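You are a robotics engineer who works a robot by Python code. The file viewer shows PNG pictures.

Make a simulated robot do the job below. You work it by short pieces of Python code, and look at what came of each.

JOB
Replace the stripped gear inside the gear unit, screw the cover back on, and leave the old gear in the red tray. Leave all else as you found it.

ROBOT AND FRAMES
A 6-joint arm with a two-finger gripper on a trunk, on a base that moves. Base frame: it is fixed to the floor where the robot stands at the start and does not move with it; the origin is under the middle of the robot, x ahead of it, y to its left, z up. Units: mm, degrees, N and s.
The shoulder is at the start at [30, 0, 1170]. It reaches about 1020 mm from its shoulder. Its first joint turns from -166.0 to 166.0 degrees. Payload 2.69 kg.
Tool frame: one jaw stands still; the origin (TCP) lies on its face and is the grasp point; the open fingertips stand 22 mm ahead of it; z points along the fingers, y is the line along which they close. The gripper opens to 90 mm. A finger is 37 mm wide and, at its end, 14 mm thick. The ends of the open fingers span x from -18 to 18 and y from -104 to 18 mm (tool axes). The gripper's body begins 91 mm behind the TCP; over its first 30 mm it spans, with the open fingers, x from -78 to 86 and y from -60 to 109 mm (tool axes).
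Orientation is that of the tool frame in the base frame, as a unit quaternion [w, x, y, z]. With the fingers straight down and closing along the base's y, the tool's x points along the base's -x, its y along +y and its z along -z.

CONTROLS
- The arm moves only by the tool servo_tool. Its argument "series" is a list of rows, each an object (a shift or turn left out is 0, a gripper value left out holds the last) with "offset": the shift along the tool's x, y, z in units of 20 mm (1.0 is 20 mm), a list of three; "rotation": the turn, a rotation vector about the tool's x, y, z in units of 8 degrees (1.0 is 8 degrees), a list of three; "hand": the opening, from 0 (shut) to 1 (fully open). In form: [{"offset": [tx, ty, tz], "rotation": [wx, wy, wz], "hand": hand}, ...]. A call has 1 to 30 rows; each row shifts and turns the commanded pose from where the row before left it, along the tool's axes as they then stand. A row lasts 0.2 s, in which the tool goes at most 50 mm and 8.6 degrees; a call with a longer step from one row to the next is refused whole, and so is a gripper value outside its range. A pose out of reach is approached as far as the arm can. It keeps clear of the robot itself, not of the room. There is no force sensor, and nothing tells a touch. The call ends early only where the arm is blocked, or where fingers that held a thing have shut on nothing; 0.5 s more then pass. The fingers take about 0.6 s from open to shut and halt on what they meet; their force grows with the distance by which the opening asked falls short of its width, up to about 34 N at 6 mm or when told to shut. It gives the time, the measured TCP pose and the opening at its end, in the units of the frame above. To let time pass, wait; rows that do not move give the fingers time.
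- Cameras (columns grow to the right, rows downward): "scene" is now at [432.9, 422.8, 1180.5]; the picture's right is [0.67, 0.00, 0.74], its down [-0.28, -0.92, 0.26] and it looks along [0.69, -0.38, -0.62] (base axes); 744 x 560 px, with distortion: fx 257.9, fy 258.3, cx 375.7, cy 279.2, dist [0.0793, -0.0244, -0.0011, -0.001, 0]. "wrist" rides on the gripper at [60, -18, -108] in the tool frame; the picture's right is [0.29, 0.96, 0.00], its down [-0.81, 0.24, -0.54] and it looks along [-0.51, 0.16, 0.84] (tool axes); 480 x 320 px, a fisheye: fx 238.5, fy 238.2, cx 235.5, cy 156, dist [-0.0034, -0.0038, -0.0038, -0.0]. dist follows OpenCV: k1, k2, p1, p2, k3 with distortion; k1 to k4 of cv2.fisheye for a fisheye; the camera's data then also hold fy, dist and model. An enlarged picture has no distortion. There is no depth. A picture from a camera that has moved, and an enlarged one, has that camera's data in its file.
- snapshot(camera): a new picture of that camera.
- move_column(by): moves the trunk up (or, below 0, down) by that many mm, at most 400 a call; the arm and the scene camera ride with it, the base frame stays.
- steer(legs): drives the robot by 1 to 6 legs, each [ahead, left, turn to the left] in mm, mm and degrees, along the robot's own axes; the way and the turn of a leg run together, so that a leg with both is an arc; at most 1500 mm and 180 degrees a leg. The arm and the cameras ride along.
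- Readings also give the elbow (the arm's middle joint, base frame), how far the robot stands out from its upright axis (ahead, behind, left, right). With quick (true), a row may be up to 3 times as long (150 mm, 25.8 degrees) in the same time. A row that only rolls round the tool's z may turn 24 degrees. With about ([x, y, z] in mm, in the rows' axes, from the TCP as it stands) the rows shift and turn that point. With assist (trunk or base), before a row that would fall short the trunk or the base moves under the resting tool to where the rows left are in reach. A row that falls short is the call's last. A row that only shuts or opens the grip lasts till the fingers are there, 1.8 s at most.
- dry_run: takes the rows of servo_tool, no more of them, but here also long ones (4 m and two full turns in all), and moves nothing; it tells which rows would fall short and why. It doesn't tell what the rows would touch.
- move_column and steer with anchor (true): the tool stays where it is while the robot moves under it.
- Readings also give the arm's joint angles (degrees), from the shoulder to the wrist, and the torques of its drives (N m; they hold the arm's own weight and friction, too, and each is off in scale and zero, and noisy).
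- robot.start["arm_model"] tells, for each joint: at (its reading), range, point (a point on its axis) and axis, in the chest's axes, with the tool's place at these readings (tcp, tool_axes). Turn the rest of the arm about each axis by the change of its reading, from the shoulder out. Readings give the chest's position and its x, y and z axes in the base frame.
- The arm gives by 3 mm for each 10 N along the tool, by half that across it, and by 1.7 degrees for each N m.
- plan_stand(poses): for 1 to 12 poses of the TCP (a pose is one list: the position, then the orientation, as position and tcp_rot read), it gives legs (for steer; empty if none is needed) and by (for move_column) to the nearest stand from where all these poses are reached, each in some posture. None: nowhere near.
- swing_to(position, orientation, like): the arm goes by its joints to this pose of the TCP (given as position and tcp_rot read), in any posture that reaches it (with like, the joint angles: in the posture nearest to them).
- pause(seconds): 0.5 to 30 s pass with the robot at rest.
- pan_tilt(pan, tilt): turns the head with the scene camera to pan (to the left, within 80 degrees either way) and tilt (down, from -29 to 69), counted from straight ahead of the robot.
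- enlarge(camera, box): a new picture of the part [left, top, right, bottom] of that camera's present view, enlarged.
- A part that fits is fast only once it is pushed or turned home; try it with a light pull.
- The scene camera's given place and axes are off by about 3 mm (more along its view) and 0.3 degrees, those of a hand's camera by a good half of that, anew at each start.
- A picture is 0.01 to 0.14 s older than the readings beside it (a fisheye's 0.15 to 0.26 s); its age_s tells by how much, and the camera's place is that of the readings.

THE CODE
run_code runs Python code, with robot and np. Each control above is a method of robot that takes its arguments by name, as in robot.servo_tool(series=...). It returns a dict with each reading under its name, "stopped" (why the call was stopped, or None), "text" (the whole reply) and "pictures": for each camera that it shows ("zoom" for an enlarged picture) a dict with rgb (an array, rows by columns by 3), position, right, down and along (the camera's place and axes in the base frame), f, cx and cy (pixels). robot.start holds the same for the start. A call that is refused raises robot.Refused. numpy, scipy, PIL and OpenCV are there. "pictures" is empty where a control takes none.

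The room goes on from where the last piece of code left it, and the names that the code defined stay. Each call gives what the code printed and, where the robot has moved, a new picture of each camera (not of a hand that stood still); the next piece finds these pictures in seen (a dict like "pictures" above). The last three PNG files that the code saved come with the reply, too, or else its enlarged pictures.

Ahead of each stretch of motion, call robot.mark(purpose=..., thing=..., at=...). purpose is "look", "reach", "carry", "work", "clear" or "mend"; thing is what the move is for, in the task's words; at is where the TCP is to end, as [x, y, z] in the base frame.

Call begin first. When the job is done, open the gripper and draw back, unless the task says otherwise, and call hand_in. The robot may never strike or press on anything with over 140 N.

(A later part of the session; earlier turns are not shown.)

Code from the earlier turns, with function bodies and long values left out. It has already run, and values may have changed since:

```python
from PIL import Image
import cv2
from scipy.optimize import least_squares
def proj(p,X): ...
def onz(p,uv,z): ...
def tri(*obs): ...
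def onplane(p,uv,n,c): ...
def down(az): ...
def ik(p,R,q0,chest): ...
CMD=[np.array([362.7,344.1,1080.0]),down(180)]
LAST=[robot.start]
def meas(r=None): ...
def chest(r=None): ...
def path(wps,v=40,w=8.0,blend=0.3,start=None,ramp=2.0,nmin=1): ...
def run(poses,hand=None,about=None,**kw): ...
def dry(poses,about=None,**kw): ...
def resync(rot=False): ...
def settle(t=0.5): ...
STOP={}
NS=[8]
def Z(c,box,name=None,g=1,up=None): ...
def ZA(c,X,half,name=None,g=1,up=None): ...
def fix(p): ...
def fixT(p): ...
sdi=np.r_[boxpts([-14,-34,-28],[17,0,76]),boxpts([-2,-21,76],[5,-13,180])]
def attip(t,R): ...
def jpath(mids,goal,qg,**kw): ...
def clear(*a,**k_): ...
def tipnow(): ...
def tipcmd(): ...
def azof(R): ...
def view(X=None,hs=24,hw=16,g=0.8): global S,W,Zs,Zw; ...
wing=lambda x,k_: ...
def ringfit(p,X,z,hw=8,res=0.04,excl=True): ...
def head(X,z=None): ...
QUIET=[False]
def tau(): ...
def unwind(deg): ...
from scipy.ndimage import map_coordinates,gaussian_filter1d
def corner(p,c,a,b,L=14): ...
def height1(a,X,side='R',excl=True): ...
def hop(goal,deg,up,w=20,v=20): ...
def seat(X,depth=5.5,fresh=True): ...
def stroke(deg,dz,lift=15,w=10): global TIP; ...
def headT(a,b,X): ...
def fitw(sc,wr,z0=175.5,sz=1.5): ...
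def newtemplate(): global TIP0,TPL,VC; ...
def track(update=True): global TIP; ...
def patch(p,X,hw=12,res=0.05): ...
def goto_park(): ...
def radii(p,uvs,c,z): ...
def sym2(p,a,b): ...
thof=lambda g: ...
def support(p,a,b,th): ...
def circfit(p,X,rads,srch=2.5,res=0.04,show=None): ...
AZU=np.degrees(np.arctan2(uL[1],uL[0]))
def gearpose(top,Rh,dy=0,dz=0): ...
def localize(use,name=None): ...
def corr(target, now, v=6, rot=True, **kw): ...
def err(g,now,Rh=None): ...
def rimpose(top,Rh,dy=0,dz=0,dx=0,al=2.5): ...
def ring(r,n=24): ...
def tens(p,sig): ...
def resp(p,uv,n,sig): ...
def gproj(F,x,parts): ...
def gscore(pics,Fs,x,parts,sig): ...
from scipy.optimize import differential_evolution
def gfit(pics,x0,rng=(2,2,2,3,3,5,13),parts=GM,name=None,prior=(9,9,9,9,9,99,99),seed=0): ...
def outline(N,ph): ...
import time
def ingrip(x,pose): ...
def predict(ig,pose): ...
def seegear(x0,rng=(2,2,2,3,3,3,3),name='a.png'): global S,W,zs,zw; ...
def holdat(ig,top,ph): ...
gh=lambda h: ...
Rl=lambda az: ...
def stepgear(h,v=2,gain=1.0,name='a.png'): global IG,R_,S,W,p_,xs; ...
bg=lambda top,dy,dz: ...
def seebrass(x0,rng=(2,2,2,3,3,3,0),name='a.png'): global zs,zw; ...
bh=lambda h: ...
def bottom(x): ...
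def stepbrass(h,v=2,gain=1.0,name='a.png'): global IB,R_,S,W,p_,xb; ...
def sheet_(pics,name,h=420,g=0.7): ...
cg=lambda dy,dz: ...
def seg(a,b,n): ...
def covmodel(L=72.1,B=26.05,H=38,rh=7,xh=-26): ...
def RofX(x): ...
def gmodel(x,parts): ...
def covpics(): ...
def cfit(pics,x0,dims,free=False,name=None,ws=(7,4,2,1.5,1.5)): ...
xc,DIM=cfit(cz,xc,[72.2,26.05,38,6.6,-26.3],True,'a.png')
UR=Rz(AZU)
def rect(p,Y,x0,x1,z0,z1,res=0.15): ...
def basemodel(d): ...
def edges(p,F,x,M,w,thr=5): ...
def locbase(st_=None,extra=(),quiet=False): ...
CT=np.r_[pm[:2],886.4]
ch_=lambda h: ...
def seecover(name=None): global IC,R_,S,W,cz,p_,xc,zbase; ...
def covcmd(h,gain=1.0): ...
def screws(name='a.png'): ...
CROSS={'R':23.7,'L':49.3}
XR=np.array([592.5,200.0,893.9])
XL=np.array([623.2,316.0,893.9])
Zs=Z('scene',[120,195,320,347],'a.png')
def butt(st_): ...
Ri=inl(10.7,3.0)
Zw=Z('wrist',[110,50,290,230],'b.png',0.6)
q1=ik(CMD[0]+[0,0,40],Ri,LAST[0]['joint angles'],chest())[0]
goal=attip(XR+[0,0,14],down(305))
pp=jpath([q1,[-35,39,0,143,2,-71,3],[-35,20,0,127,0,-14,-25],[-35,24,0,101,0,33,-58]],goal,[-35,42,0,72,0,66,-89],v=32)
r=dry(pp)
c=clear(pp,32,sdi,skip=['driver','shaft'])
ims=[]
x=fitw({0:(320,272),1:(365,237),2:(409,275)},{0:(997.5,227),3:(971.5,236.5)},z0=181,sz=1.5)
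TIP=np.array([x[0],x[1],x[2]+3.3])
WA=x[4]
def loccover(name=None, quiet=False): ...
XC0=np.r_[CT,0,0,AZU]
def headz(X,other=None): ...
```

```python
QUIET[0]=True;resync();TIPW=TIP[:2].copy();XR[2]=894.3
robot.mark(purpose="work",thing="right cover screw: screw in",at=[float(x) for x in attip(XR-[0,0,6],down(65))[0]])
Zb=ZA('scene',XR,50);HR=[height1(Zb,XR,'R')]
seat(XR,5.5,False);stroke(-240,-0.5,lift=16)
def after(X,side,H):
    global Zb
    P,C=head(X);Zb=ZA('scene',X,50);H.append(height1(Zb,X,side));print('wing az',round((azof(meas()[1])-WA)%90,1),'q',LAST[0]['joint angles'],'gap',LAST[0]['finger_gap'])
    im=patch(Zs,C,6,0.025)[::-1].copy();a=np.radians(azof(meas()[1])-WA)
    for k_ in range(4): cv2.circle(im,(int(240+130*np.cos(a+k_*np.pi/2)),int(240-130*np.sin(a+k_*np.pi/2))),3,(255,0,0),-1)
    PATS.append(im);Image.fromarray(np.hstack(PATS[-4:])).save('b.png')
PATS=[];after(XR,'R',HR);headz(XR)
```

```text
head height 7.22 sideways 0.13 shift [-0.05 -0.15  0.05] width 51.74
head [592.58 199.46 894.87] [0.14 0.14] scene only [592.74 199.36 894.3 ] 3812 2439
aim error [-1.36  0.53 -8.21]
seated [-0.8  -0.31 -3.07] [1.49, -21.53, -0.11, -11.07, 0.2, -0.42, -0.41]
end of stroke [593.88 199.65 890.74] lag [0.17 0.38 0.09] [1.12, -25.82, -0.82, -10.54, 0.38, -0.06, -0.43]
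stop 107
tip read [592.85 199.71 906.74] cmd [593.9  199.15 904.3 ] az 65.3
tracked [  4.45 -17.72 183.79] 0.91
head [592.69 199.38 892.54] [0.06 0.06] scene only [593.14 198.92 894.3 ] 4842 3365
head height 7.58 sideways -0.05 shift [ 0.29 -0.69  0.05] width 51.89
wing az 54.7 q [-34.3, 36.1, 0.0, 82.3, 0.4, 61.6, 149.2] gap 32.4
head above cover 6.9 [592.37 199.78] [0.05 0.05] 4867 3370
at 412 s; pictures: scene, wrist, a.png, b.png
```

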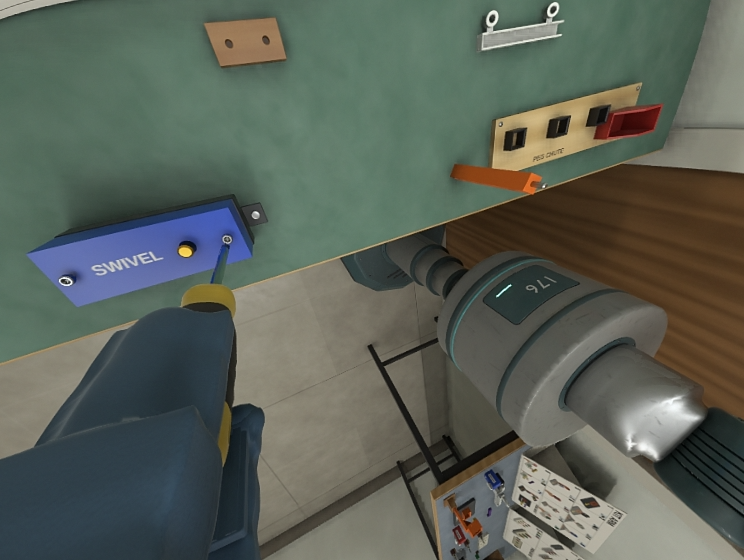

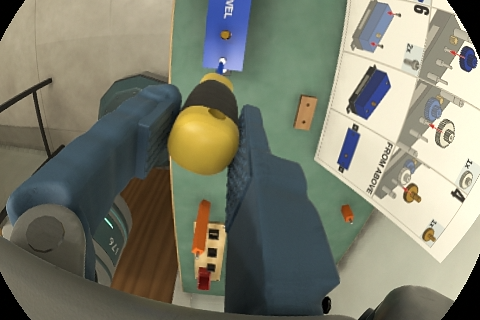

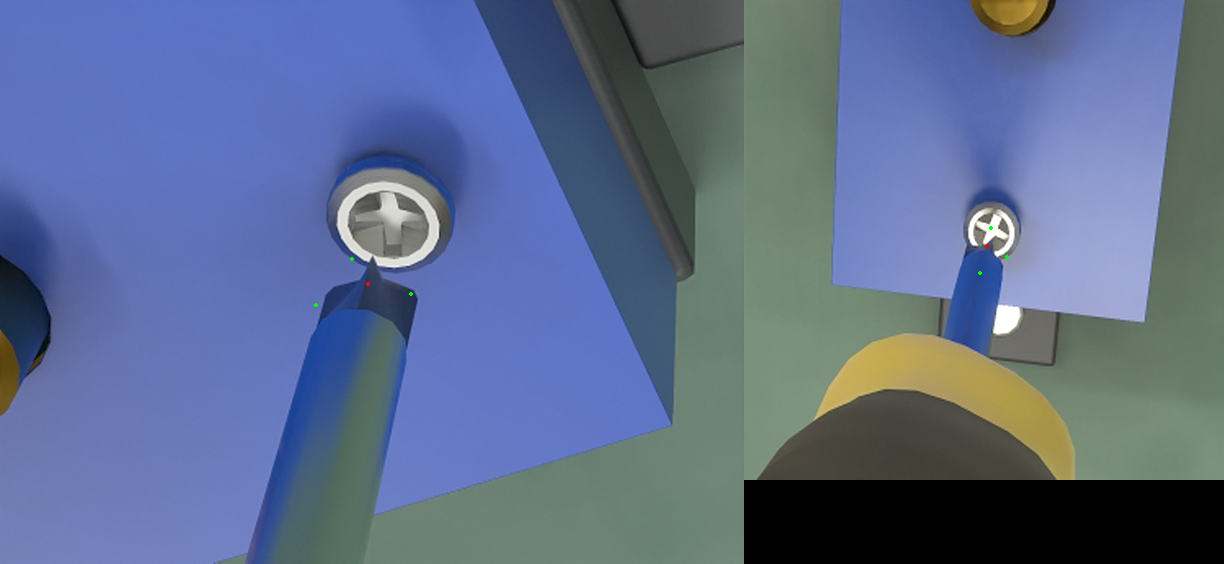

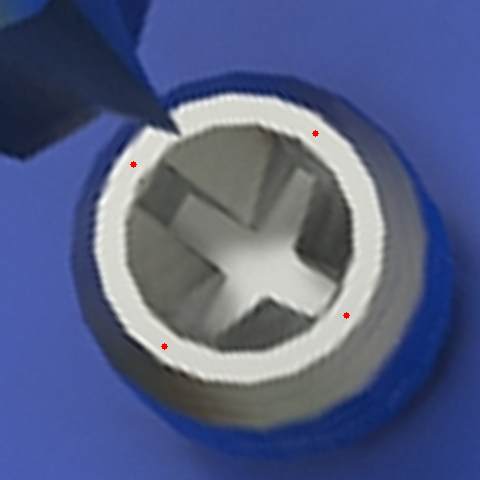

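```python
Ts=fixT(Zs);zt=TIP[2]-3.3
s_=least_squares(lambda x:np.ravel([proj(Ts,wing([x[0],x[1],zt,3.0,x[2]],k_))-uv for k_,uv in {0:(327,291),1:(373,257),2:(416,294)}.items()]),[5,-18,10]);print(s_.x,s_.fun)
cen=np.r_[s_.x[:2],zt]
poly=onplane(Ts,[(317,329),(324,296),(331,287),(360,280),(373,257),(382,279),(413,290),(417,298),(409,336)],[0,0,1],zt)-cen
ss=[seg(a,b,max(2,int(np.linalg.norm(b-a)*5))) for a,b in zip(poly[:-1],poly[1:])];TM=dict(P=np.vstack([a for a,b in ss]),D=np.vstack([b for a,b in ss]))
ok,u,n=edges(Zs,Ts,np.r_[cen,0,0,0],TM,2,1);TM['P'][ok]=onplane(Ts,u,[0,0,1],zt)-cen;WA0=WA
def track(update=True,show=False):
    global TIP,WA
    T=fixT(Zs);zt=TIP[2]-3.3
    def sc(v):
        uv,n=gproj(T,np.r_[v[:2],zt,0,0,v[2]],TM);r=resp(Zs,uv,n,1.2);return -(r/(r+5)).mean()
    r=differential_evolution(sc,[(TIP[0]-4,TIP[0]+4),(TIP[1]-3.5,TIP[1]+3.5),(WA-WA0-10,WA-WA0+10)],popsize=40,maxiter=40,seed=0,polish=False,tol=1e-3,strategy='rand1bin')
    print('tracked',r.x[:2],'wing',round(WA0+r.x[2],1),round(-r.fun,2))
    im=np.array(Image.open('a.png'))
    for u,v in gproj(T,np.r_[r.x[:2],zt,0,0,r.x[2]],TM)[0]: im[int(round(v)),int(round(u))]=(255,255,0)
    Image.fromarray(im).save('a.png')
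    if update and -r.fun>0.4: TIP=np.r_[r.x[:2],TIP[2]]
    return WA0+r.x[2]
t0=time.time();track();print(time.time()-t0)
```

```text
[  4.41 -17.61  12.  ] [ 0.62 -0.44 -1.61 -1.14  1.01  1.6 ]
tracked [  4.41 -17.6 ] wing 10.6 0.83
1.565497875213623
at 412 s; pictures: a.png
```

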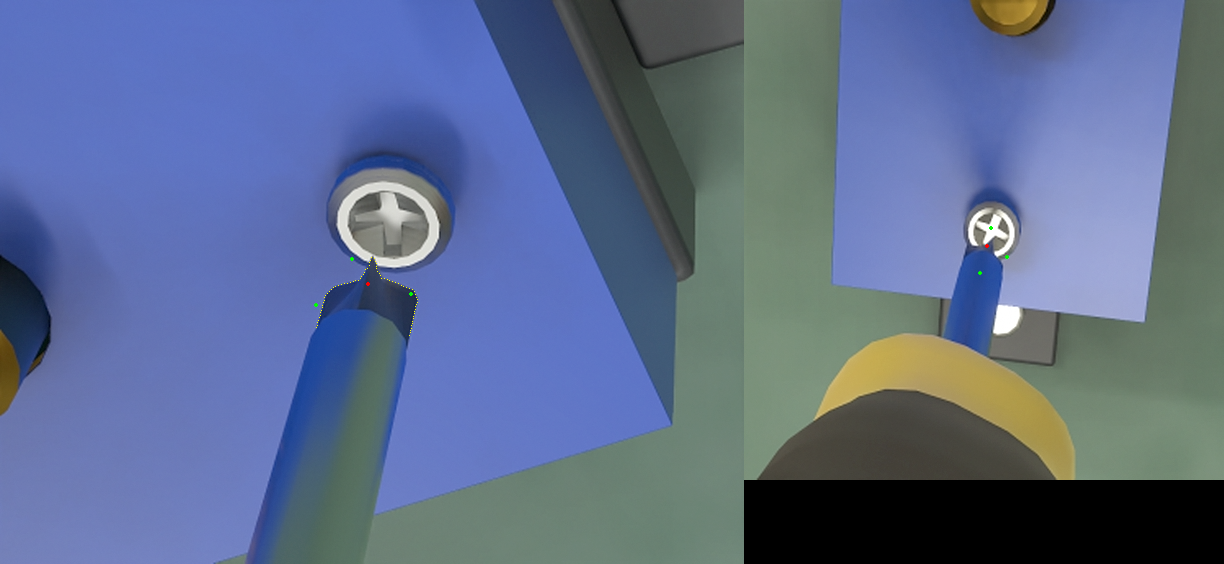

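```python
XR[2]=893.6
for i in range(3):
    unwind(270);seat(XR,5.2);stroke(-270,-0.6,lift=14);XR[2]-=0.6;after(XR,'R',HR)
    if abs(tau()[6]+0.38)>0.3 or HR[-2]-HR[-1]<0.2: break
print(HR)
```

```text
stop 108
tip read [593.39 197.62 906.21] cmd [593.89 198.45 904.3 ] az 335.0
tracked [  4.56 -17.49] wing 9.7 0.78
head [592.29 198.53 893.43] [0.18 0.18] scene only [592.3  198.32 893.6 ] 4295 2763
aim error [ -1.18   0.87 -12.61]
seated [ 0.76  2.09 -2.81] [1.06, -24.78, -0.43, -12.01, 0.21, 0.1, -0.29]
Traceback (most recent call last):
  File "code182", line 3, in <module>
    unwind(270);seat(XR,5.2);stroke(-270,-0.6,lift=14);XR[2]-=0.6;after(XR,'R',HR)
                ~~~~^^^^^^^^
  File "code81", line 10, in seat
    e=tipnow()-C;print('seated',e,tau());assert np.linalg.norm(e[:2])<2.2 and e[2]<-1.2;return e
                                                ^^^^^^^^^^^^^^^^^^^^^^^^^^^^^^^^^^^^^^^
AssertionError
at 417 s; pictures: scene, wrist, a.png
```

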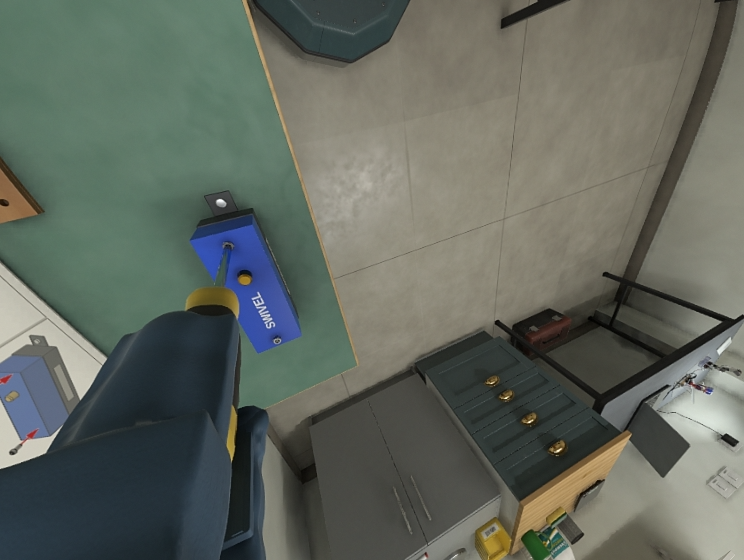

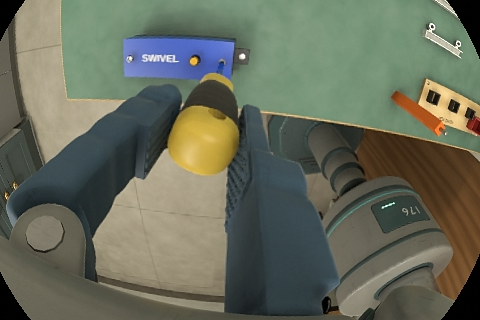

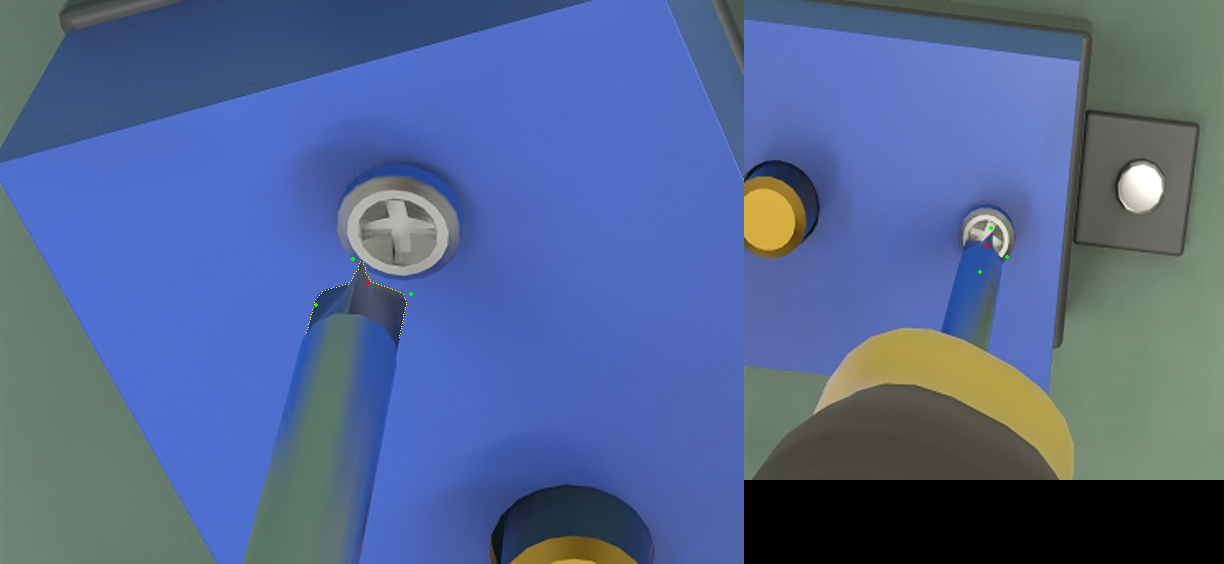

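```python
view(hs=16,hw=11)
```

```text
stop 109
tip read [593.06 200.41 890.79] cmd [592.8  199.15 888.4 ] az 335.0
at 417 s; pictures: a.png
```

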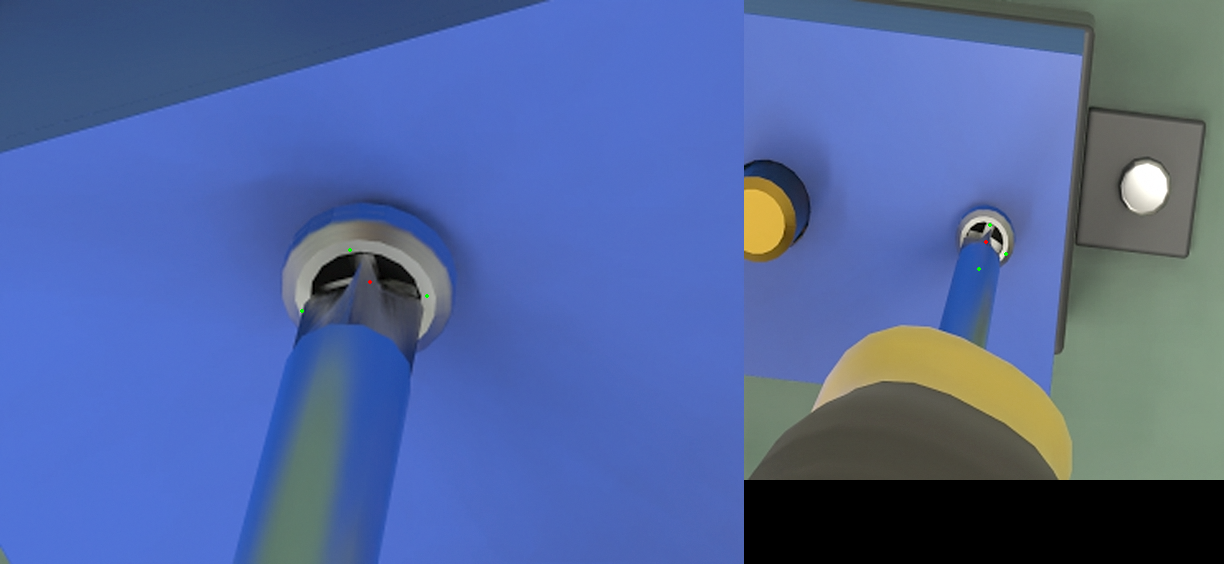

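```python
def inhead():
    p,R=meas();c=p+R@(TIP-[0,0,3.0]);a=ringfit(Zs,c,c[2],hw=7);e=R.T@(a[0]-c);print('head from tip, by picture',e[:2],round(a[2]));return np.linalg.norm(e[:2])
inhead()
def seat(X,depth=5.5,fresh=True):
    if fresh: settle();view();track()
    P,C=head(X);d=C-tipnow();print('aim error',d)
    assert np.linalg.norm(d[:2])<6 and np.linalg.norm((P-C)[:2])<1.5
    t=tipcmd()+[d[0],d[1],0]
    run([attip(t-[0,0,1.5],CMD[1])]+path([attip([t[0],t[1],X[2]-depth],CMD[1])],v=6,start=attip(t-[0,0,1.5],CMD[1])))
    e=tipnow()-C;print('seated',e,tau())
    if np.linalg.norm(e[:2])>1.6 or e[2]>-1.8:
        settle();view(hs=18,hw=12);track();assert inhead()<1.0
    return e
stroke(-270,-0.6,lift=14);XR[2]-=0.6;after(XR,'R',HR)
for i in range(2):
    if abs(tau()[6]+0.38)>0.3 or HR[-2]-HR[-1]<0.2: break
    unwind(270);seat(XR,5.2);stroke(-270,-0.6,lift=14);XR[2]-=0.6;after(XR,'R',HR)
print(HR)
```

```text
head from tip, by picture [-0.02  0.05] 1420
end of stroke [594.31 200.83 889.73] lag [ 0.16 -0.04  0.09] [0.01, -25.77, -0.6, -10.13, 0.31, 0.66, -0.35]
stop 110
tip read [591.72 201.42 902.68] cmd [592.8  199.15 901.8 ] az 65.3
tracked [  3.65 -17.52] wing 10.6 0.81
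head [592.42 200.19 892.51] [0.09 0.09] scene only [592.62 200.08 893.  ] 4336 2874
head height 6.95 sideways -0.03 shift [-0.1   0.28  0.05] width 51.86
wing az 54.7 q [-34.4, 36.6, 0.0, 82.0, 0.4, 61.6, 149.2] gap 32.4
stop 111
tip read [589.36 197.77 904.68] cmd [592.55 197.73 901.8 ] az 334.9
tracked [  3.77 -17.38] wing 10.1 0.81
head [592.81 198.29 892.92] [0.24 0.24] scene only [592.86 198.04 893.  ] 3089 4501
aim error [  3.46   0.45 -11.68]
seated [ 0.18  0.72 -2.45] [1.8, -24.78, -0.54, -11.94, -0.01, -0.16, -0.3]
end of stroke [592.52 199.83 889.65] lag [0.52 0.47 0.35] [1.73, -25.99, -0.61, -12.09, -0.11, -0.52, -0.28]
stop 112
tip read [593.57 199.44 904.32] cmd [596.05 198.   901.2 ] az 65.1
tracked [  5.49 -17.95] wing 10.2 0.82
head [592.83 199.88 892.46] [0.09 0.09] scene only [592.9  199.92 892.4 ] 4176 3191
head height 6.65 sideways -0.05 shift [0.26 0.05 0.05] width 51.92
wing az 54.5 q [-34.4, 36.3, 0.0, 82.4, -0.1, 61.3, 149.6] gap 31.9
stop 113
tip read [594.82 199.68 903.14] cmd [596.21 198.51 901.2 ] az 335.0
tracked [  5.64 -17.84] wing 9.5 0.79
head [592.21 198.91 891.82] [0.14 0.14] scene only [592.1  198.64 892.4 ] 4724 2459
aim error [ -2.8   -0.87 -10.74]
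seated [ 1.56  1.19 -2.24] [1.33, -24.94, -0.01, -11.47, 0.09, 0.05, -0.41]
stop 114
tip read [593.58 199.57 890.42] cmd [593.49 197.47 887.2 ] az 335.0
tracked [  5.56 -17.86] wing 10.1 0.7
head from tip, by picture [0.07 0.06] 1431
end of stroke [592.21 197.16 890.4 ] lag [0.07 0.32 0.41] [1.22, -24.86, -0.19, -11.31, -0.06, 0.39, -0.32]
stop 115
tip read [592.35 197.29 903.48] cmd [593.43 197.52 900.6 ] az 65.7
tracked [  6.4  -17.97] wing 9.7 0.83
head [593.56 198.5  891.8 ] [0.06 0.06] scene only [593.62 198.52 891.8 ] 4726 3345
head height 3.91 sideways 0.1 shift [ 0.43 -0.87  0.05] width 51.22
wing az 55.1 q [-34.3, 36.3, 0.0, 82.4, 0.1, 61.5, 148.9] gap 31.9
[np.float64(7.2234859880991875), np.float64(7.582319388900298), np.float64(6.947176941746077), np.float64(6.648856837732644), np.float64(3.911681462308485)]
at 451 s; pictures: scene, wrist, a.png, b.png
```

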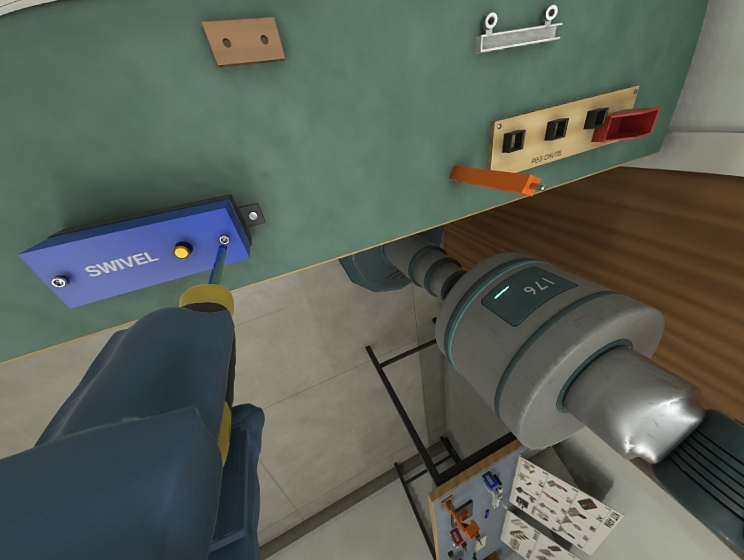

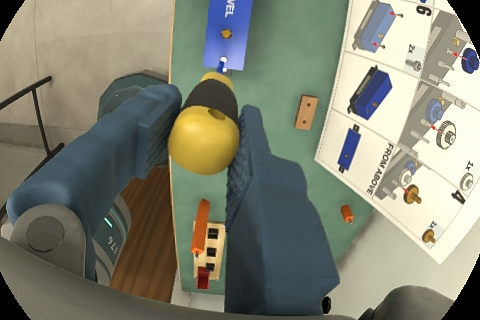

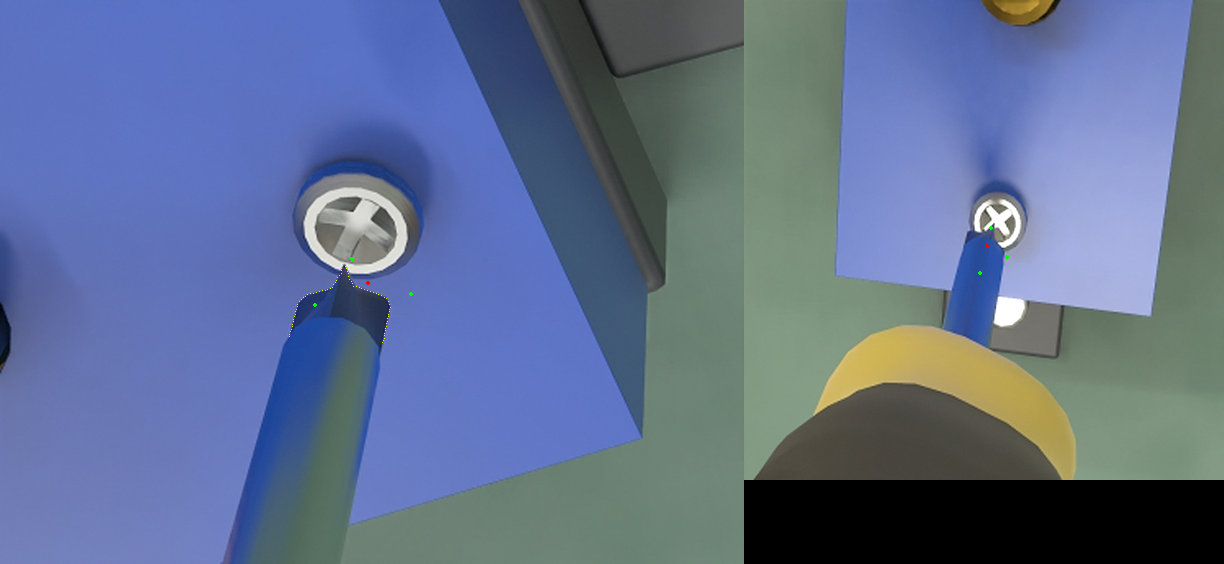

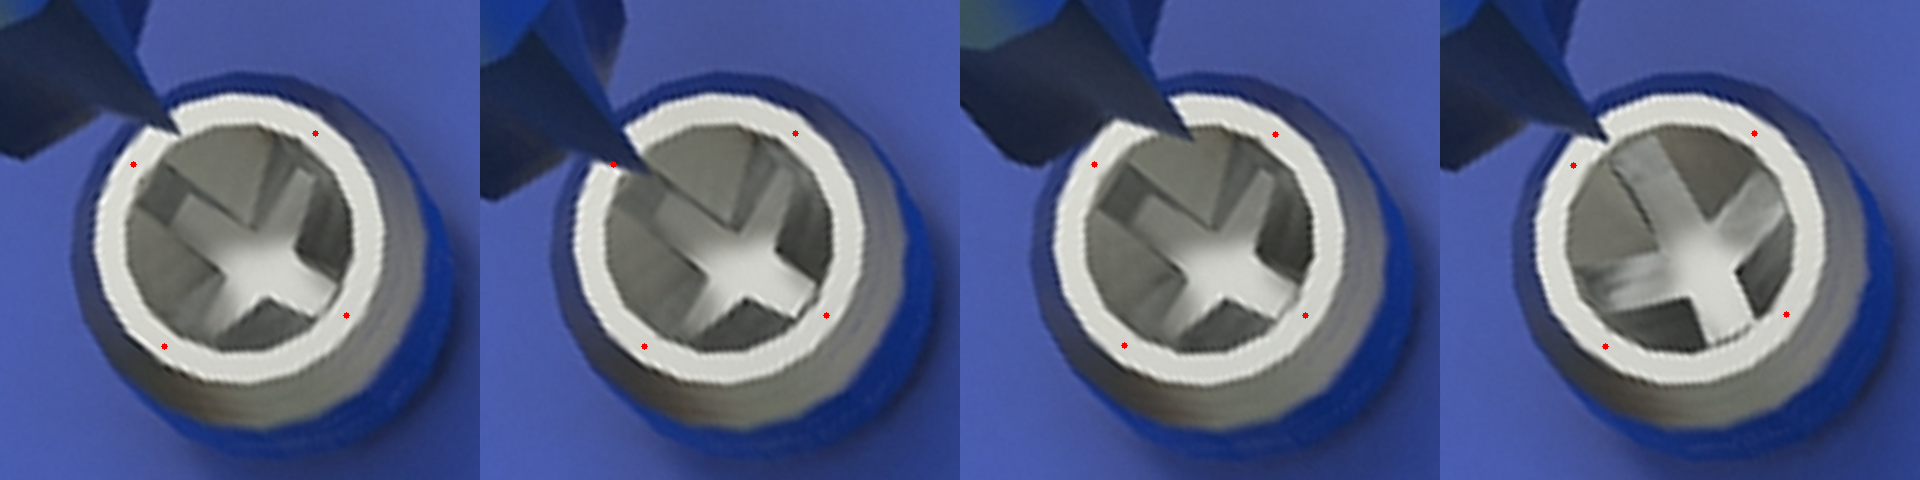

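```python
headz(XR)
Zh=Z('wrist',[110,50,290,230],'b.png',0.7)
for k_ in (106,107,110,112,115): print(k_,butt(k_))
def height2(side,X=None,p=None):
    # scene camera alone: head ring against the cover's edges
    X=(XR if side=='R' else XL) if X is None else X
    p=p or ZA('scene',CT+UR@[-45 if side=='R' else 45,0,0],46);F=fix(p)
    M=covmodel(*DIM);top=M['P'][:,2]==0;top[-40:]=False;M=dict(P=M['P'][top],D=M['D'][top])
    x=XC0-np.r_[differential_evolution(lambda v:-gscore([p],[F],XC0-np.r_[v,0,0,0,0],M,1.2),[(-5,5)]*2,popsize=20,maxiter=30,seed=0,polish=False).x,0,0,0,0];x0=x.copy()
    for w in (3,1.5):
        ok,u,n=edges(p,F,x,M,w,2)
        x=least_squares(lambda x:np.r_[((proj(F,gmodel(x,M)[0][ok])-u)*n).sum(1)/.3,(x-x0)/[5,5,1,.05,.05,.5]],x,loss='cauchy').x
    hole=x[:3]+RofX(x)@[-60.15 if side=='R' else 60.15,0,0]
    C=onz(F,ringfit(p,X,X[2])[1],hole[2]);d=(C-hole)[:2];v=C-F['position'];u=v[:2]/np.linalg.norm(v[:2]);h=d@u/(np.linalg.norm(v[:2])/-v[2])
    print('head height',round(h,2),'sideways',round(d[0]*u[1]-d[1]*u[0],2),int(ok.sum()));return round(float(h),2)
height2('R');height2('R',p=Zb)
x=fitw({0:(299,299),1:(344,265),2:(389,302)},{0:(994,223),3:(969,233)},z0=180.5,sz=3)
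```

```text
head above cover 5.98 [592.4  199.74] [0.04 0.04] 4719 3354
106 (array([  3.71, -16.62, -12.  ]), array([36.13, 32.95,  0.  ]))
107 (array([  3.92, -16.89, -12.  ]), array([35.92, 32.24,  0.  ]))
110 (array([  3.99, -16.88, -12.  ]), array([35.78, 32.26,  0.  ]))
112 (array([  3.85, -16.67, -12.  ]), array([35.82, 32.05,  0.  ]))
115 (array([  3.86, -16.72, -12.  ]), array([35.8 , 31.95,  0.  ]))
head height 6.38 sideways -0.06 91
head height 6.41 sideways -0.05 83
[  6.34 -17.95 180.32   2.97  10.42] [ 1.67  0.85 -1.16 -0.67  0.58  0.74  2.09 -0.3   0.68 -1.07 -0.06]
at 451 s; pictures: b.png
```

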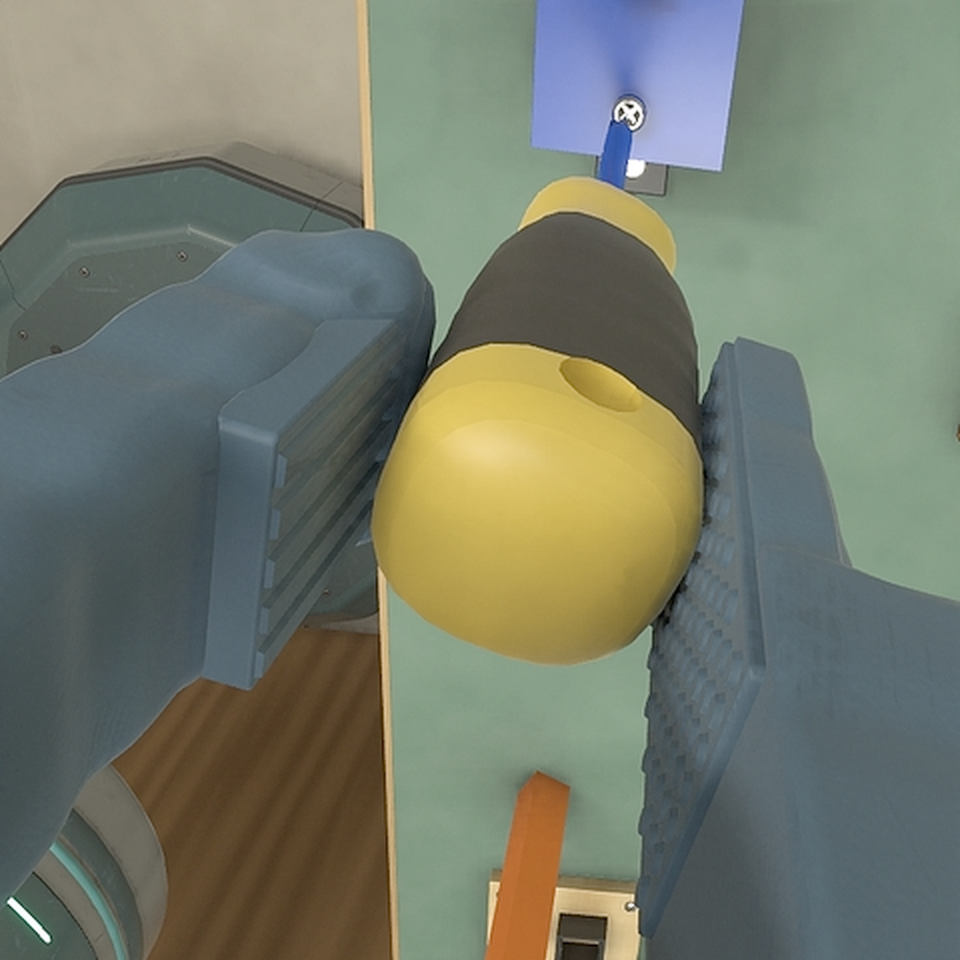

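```python
def crossang(im,res=0.025):
    c=im.shape[0]/2;a=np.radians(np.arange(360));L=cv2.GaussianBlur(im.astype(np.float32).mean(-1),(0,0),1.5)
    g=np.mean([np.abs(np.gradient(np.tile(map_coordinates(L,[c-r/res*np.sin(a),c+r/res*np.cos(a)],order=1),3))[360:720]) for r in (2.45,2.55,2.62)],0);g=gaussian_filter1d(g/(g+2),2,mode='wrap')
    f=g.reshape(4,90).sum(0);s=np.roll(f,14)+np.roll(f,-14);return int(s.argmax()),round(float(s.max()/s.mean()),2)
print([crossang(im) for im in PATS])
OFF=[np.array(a) for a in ([-1.05,.56,2.4],[-.5,-.83,1.9],[-1.1,2.3,.9],[-3.2,0,2.9],[-2.5,1.4,3.1],[-1.4,1.2,1.9],[-1.1,-.2,2.9])];HEADS=[]
def seat(X,depth=5.8,fresh=True):
    if fresh: settle();view();track()
    OFF.append(tipnow()-tipcmd());off=np.mean(OFF[-6:],0);t2=tau()
    P,C=head(X);d=C-tipnow();print('aim error',d);HEADS.append(C)
    assert np.linalg.norm(d[:2])<6 and np.linalg.norm((P-C)[:2])<1.5
    t=tipcmd()+[d[0],d[1],0];z=X[2]-depth-off[2];mid=(t[:2]+(X-off)[:2])/2
    run([attip(t-[0,0,1.5],CMD[1])]+path([attip([t[0],t[1],z+1],CMD[1])],v=6,start=attip(t-[0,0,1.5],CMD[1]))+[attip([*mid,z],CMD[1])])
    e=tipnow()-C;print('seated',e,'dtau',np.array(tau())-t2)
    if np.linalg.norm(e[:2])>1.6 or e[2]>-2.2:
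        settle();view(hs=18,hw=12);track();assert inhead()<1.0
    return e
def after(X,side,H):
    global DAZ
    OFF.append(tipnow()-tipcmd());P,C=head(X);H.append((height2(side),round(float(headz(X)),2)));w=(azof(meas()[1])-WA)%90
    im=patch(Zs,C,6,0.025)[::-1].copy();ca=crossang(im);DAZ=(ca[0]-w+45)%90-45;print('wing az',round(w,1),'cross',ca,'diff',round(DAZ,1),'gap',LAST[0]['finger_gap'])
    a=np.radians(w)
    for k_ in range(4): cv2.circle(im,(int(240+130*np.cos(a+k_*np.pi/2)),int(240-130*np.sin(a+k_*np.pi/2))),3,(255,0,0),-1)
    PATS.append(im);Image.fromarray(np.hstack(PATS[-4:])).save('b.png')
WA=10.2;HR=[(6.38,5.98)];XR=np.array([592.7,199.2,892.4])
unwind(241);seat(XR,6.0);stroke(-248,-0.55,lift=17);XR[2]-=0.55;after(XR,'R',HR);print(HR)
```

```text
[(58, 1.64), (58, 1.54), (57, 1.48), (29, 1.84)]
stop 116
tip read [592.7  198.7  904.28] cmd [593.93 198.77 900.6 ] az 306.3
tracked [  6.58 -17.92] wing 9.5 0.8
head [592.73 198.36 892.54] [0.18 0.18] scene only [592.74 198.2  892.4 ] 4043 3329
aim error [ -0.02  -0.33 -11.88]
seated [-0.68  0.53 -3.32] dtau [-0.02  2.11 -0.14  0.86 -0.04 -0.21  0.14]
end of stroke [592.86 199.55 889.05] lag [0.1  0.06 0.57] [1.42, -24.55, -0.65, -10.09, -0.01, 0.24, -0.32]
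stop 117
tip read [591.59 198.06 903.96] cmd [594.21 198.35 900.29] az 58.7
tracked [  4.95 -17.58] wing 9.6 0.81
head [593.17 198.49 891.23] [0.09 0.09] scene only [593.38 198.32 891.85] 4859 3647
head height 5.79 sideways -0.06 88
head above cover 5.56 [592.44 199.67] [0.09 0.09] 4880 3655
wing az 48.5 cross (53, 1.55) diff 4.5 gap 31.9
[(6.38, 5.98), (5.79, 5.56)]
at 464 s; pictures: scene, wrist, a.png, b.png
```

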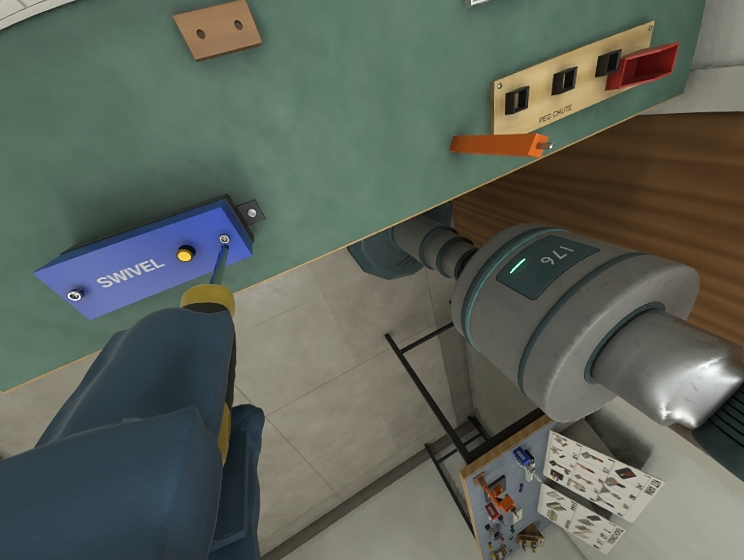

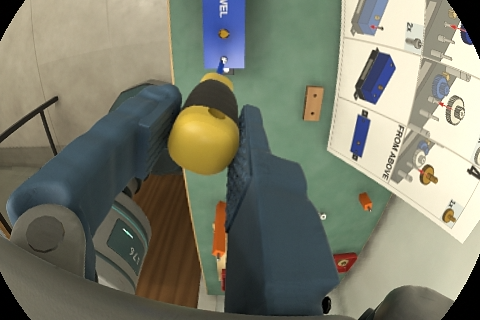

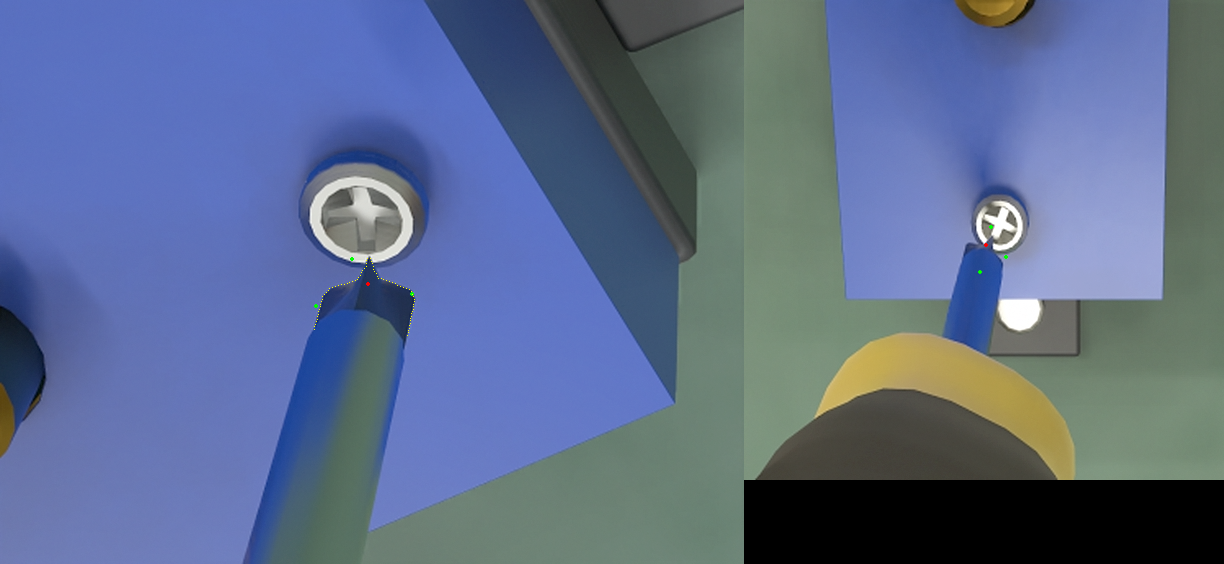

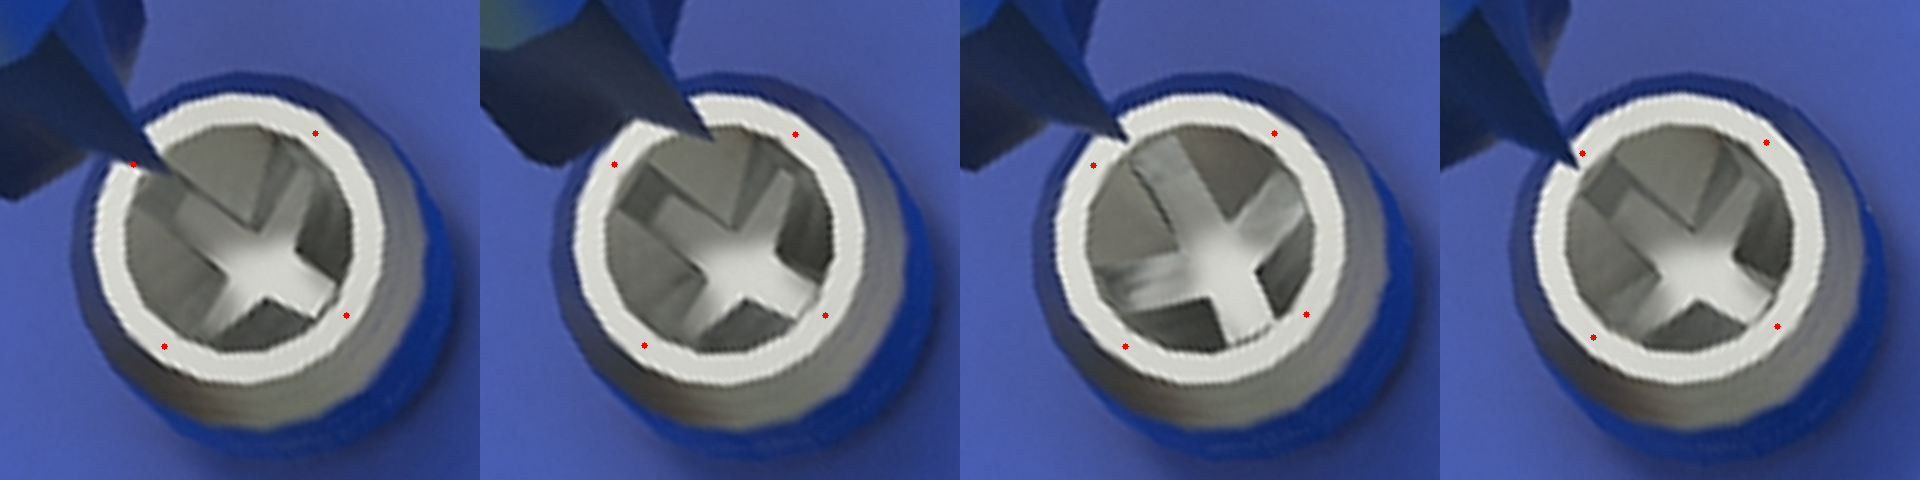

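```python
unwind(272);seat(XR,6.2);stroke(-270,-0.6,lift=17);XR[2]-=0.6;after(XR,'R',HR);print(HR)
```

```text
stop 118
tip read [593.19 198.31 905.23] cmd [594.25 197.82 900.29] az 330.2
tracked [  5.09 -17.55] wing 9.4 0.77
head [593.03 198.14 891.84] [0.18 0.18] scene only [593.06 197.96 891.85] 4425 3389
aim error [ -0.23  -0.24 -13.38]
seated [-0.59  0.54 -2.8 ] dtau [ 0.3   3.02 -0.29  0.57 -0.28  0.14 -0.05]
end of stroke [592.69 199.07 887.97] lag [0.26 0.02 0.77] [1.99, -21.72, -1.03, -9.46, -0.09, 0.15, -0.38]
stop 119
tip read [593.27 198.59 902.05] cmd [594.24 198.12 898.68] az 60.9
tracked [  4.95 -17.54] wing 9.9 0.8
head [594.08 198.74 890.98] [0.09 0.09] scene only [594.22 198.68 891.25] 4209 3235
head height 5.25 sideways -0.05 88
head above cover 5.03 [592.45 199.69] [0.09 0.09] 4223 3229
wing az 50.7 cross (55, 1.5) diff 4.3 gap 31.9
[(6.38, 5.98), (5.79, 5.56), (5.25, 5.03)]
at 477 s; pictures: scene, wrist, a.png, b.png
```

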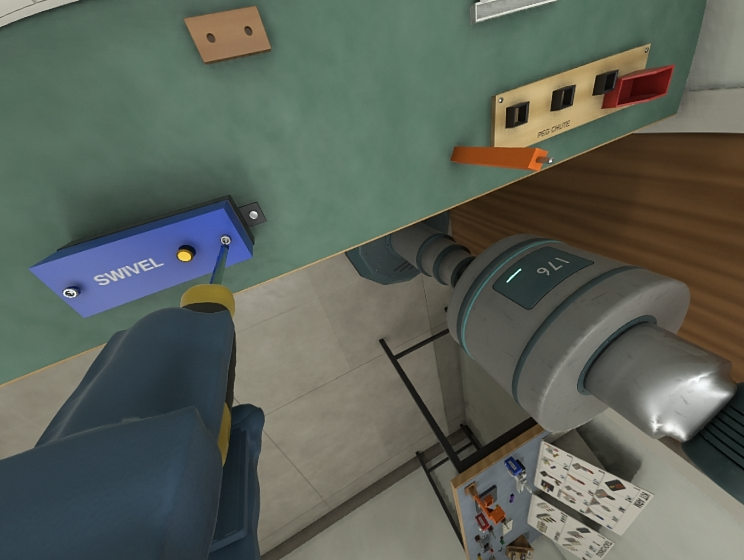

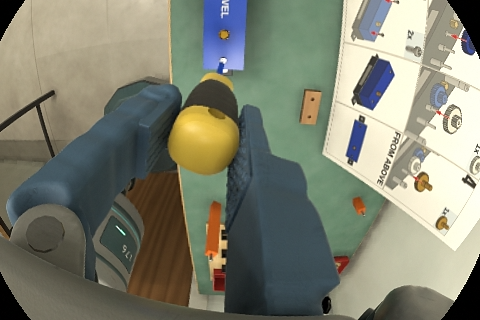

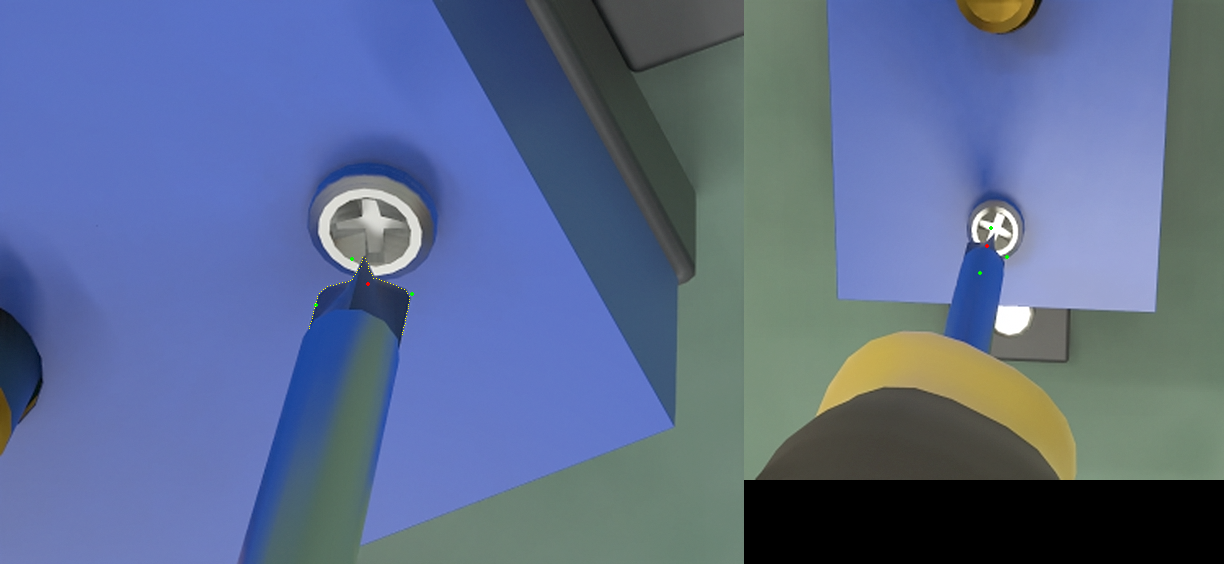

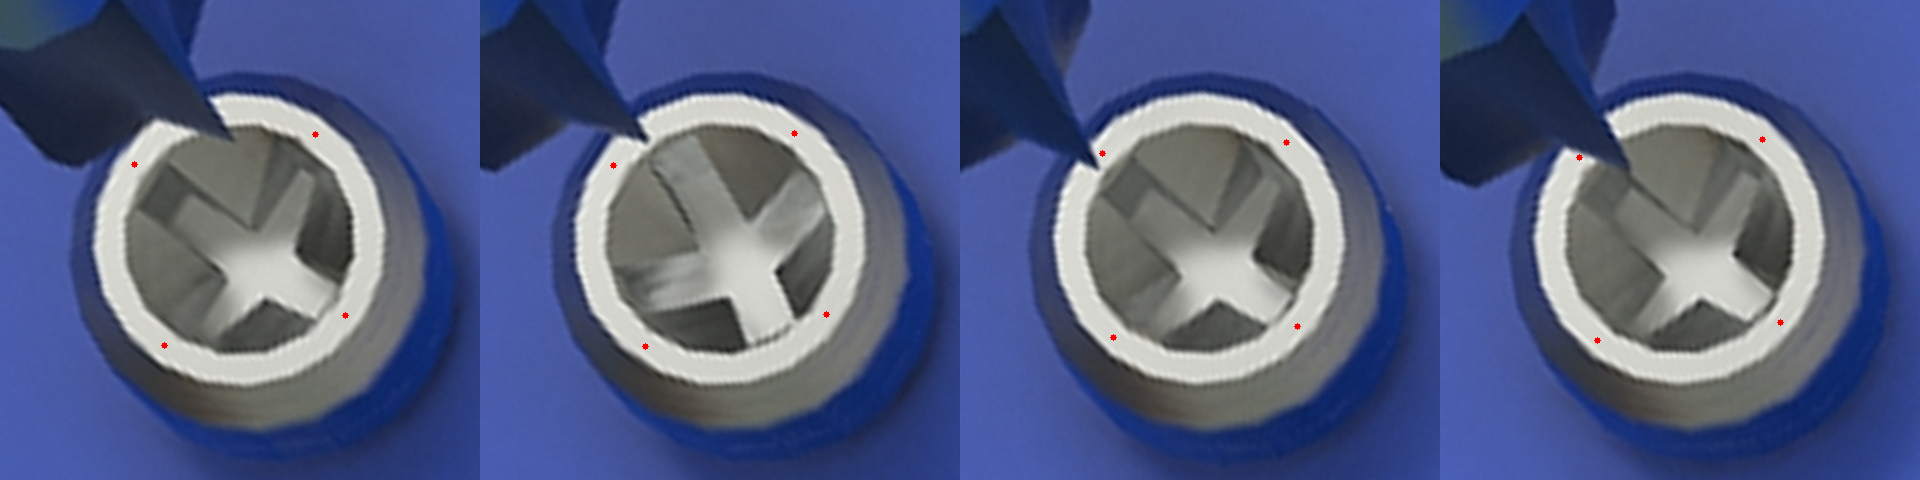

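```python
unwind(272);seat(XR,6.0);stroke(-272,-0.6,lift=17);XR[2]-=0.6;after(XR,'R',HR);print(HR)
```

```text
stop 120
tip read [592.94 199.03 903.04] cmd [594.49 197.85 898.68] az 332.7
tracked [  5.07 -17.44] wing 9.4 0.79
head [592.45 200.06 890.84] [0.18 0.18] scene only [592.38 199.8  891.25] 3834 2877
aim error [ -0.62   0.91 -11.79]
seated [ 0.22 -1.01 -3.11] dtau [-0.71  2.82 -0.17  1.08 -0.15 -0.4  -0.01]
end of stroke [593.82 200.19 888.07] lag [0.26 0.02 0.67] [1.65, -22.9, -0.35, -10.45, 0.39, 0.28, -0.36]
stop 121
tip read [592.52 199.86 903.79] cmd [594.03 198.78 897.83] az 60.5
tracked [  4.29 -17.3 ] wing 9.8 0.82
head [593.15 199.61 890.55] [0.1 0.1] scene only [593.26 199.6  890.65] 4593 3420
head height 4.58 sideways -0.07 87
head above cover 4.09 [592.31 199.75] [0.07 0.07] 4602 3422
wing az 50.3 cross (55, 1.5) diff 4.7 gap 31.9
[(6.38, 5.98), (5.79, 5.56), (5.25, 5.03), (4.58, 4.09)]
at 490 s; pictures: scene, wrist, a.png, b.png
```

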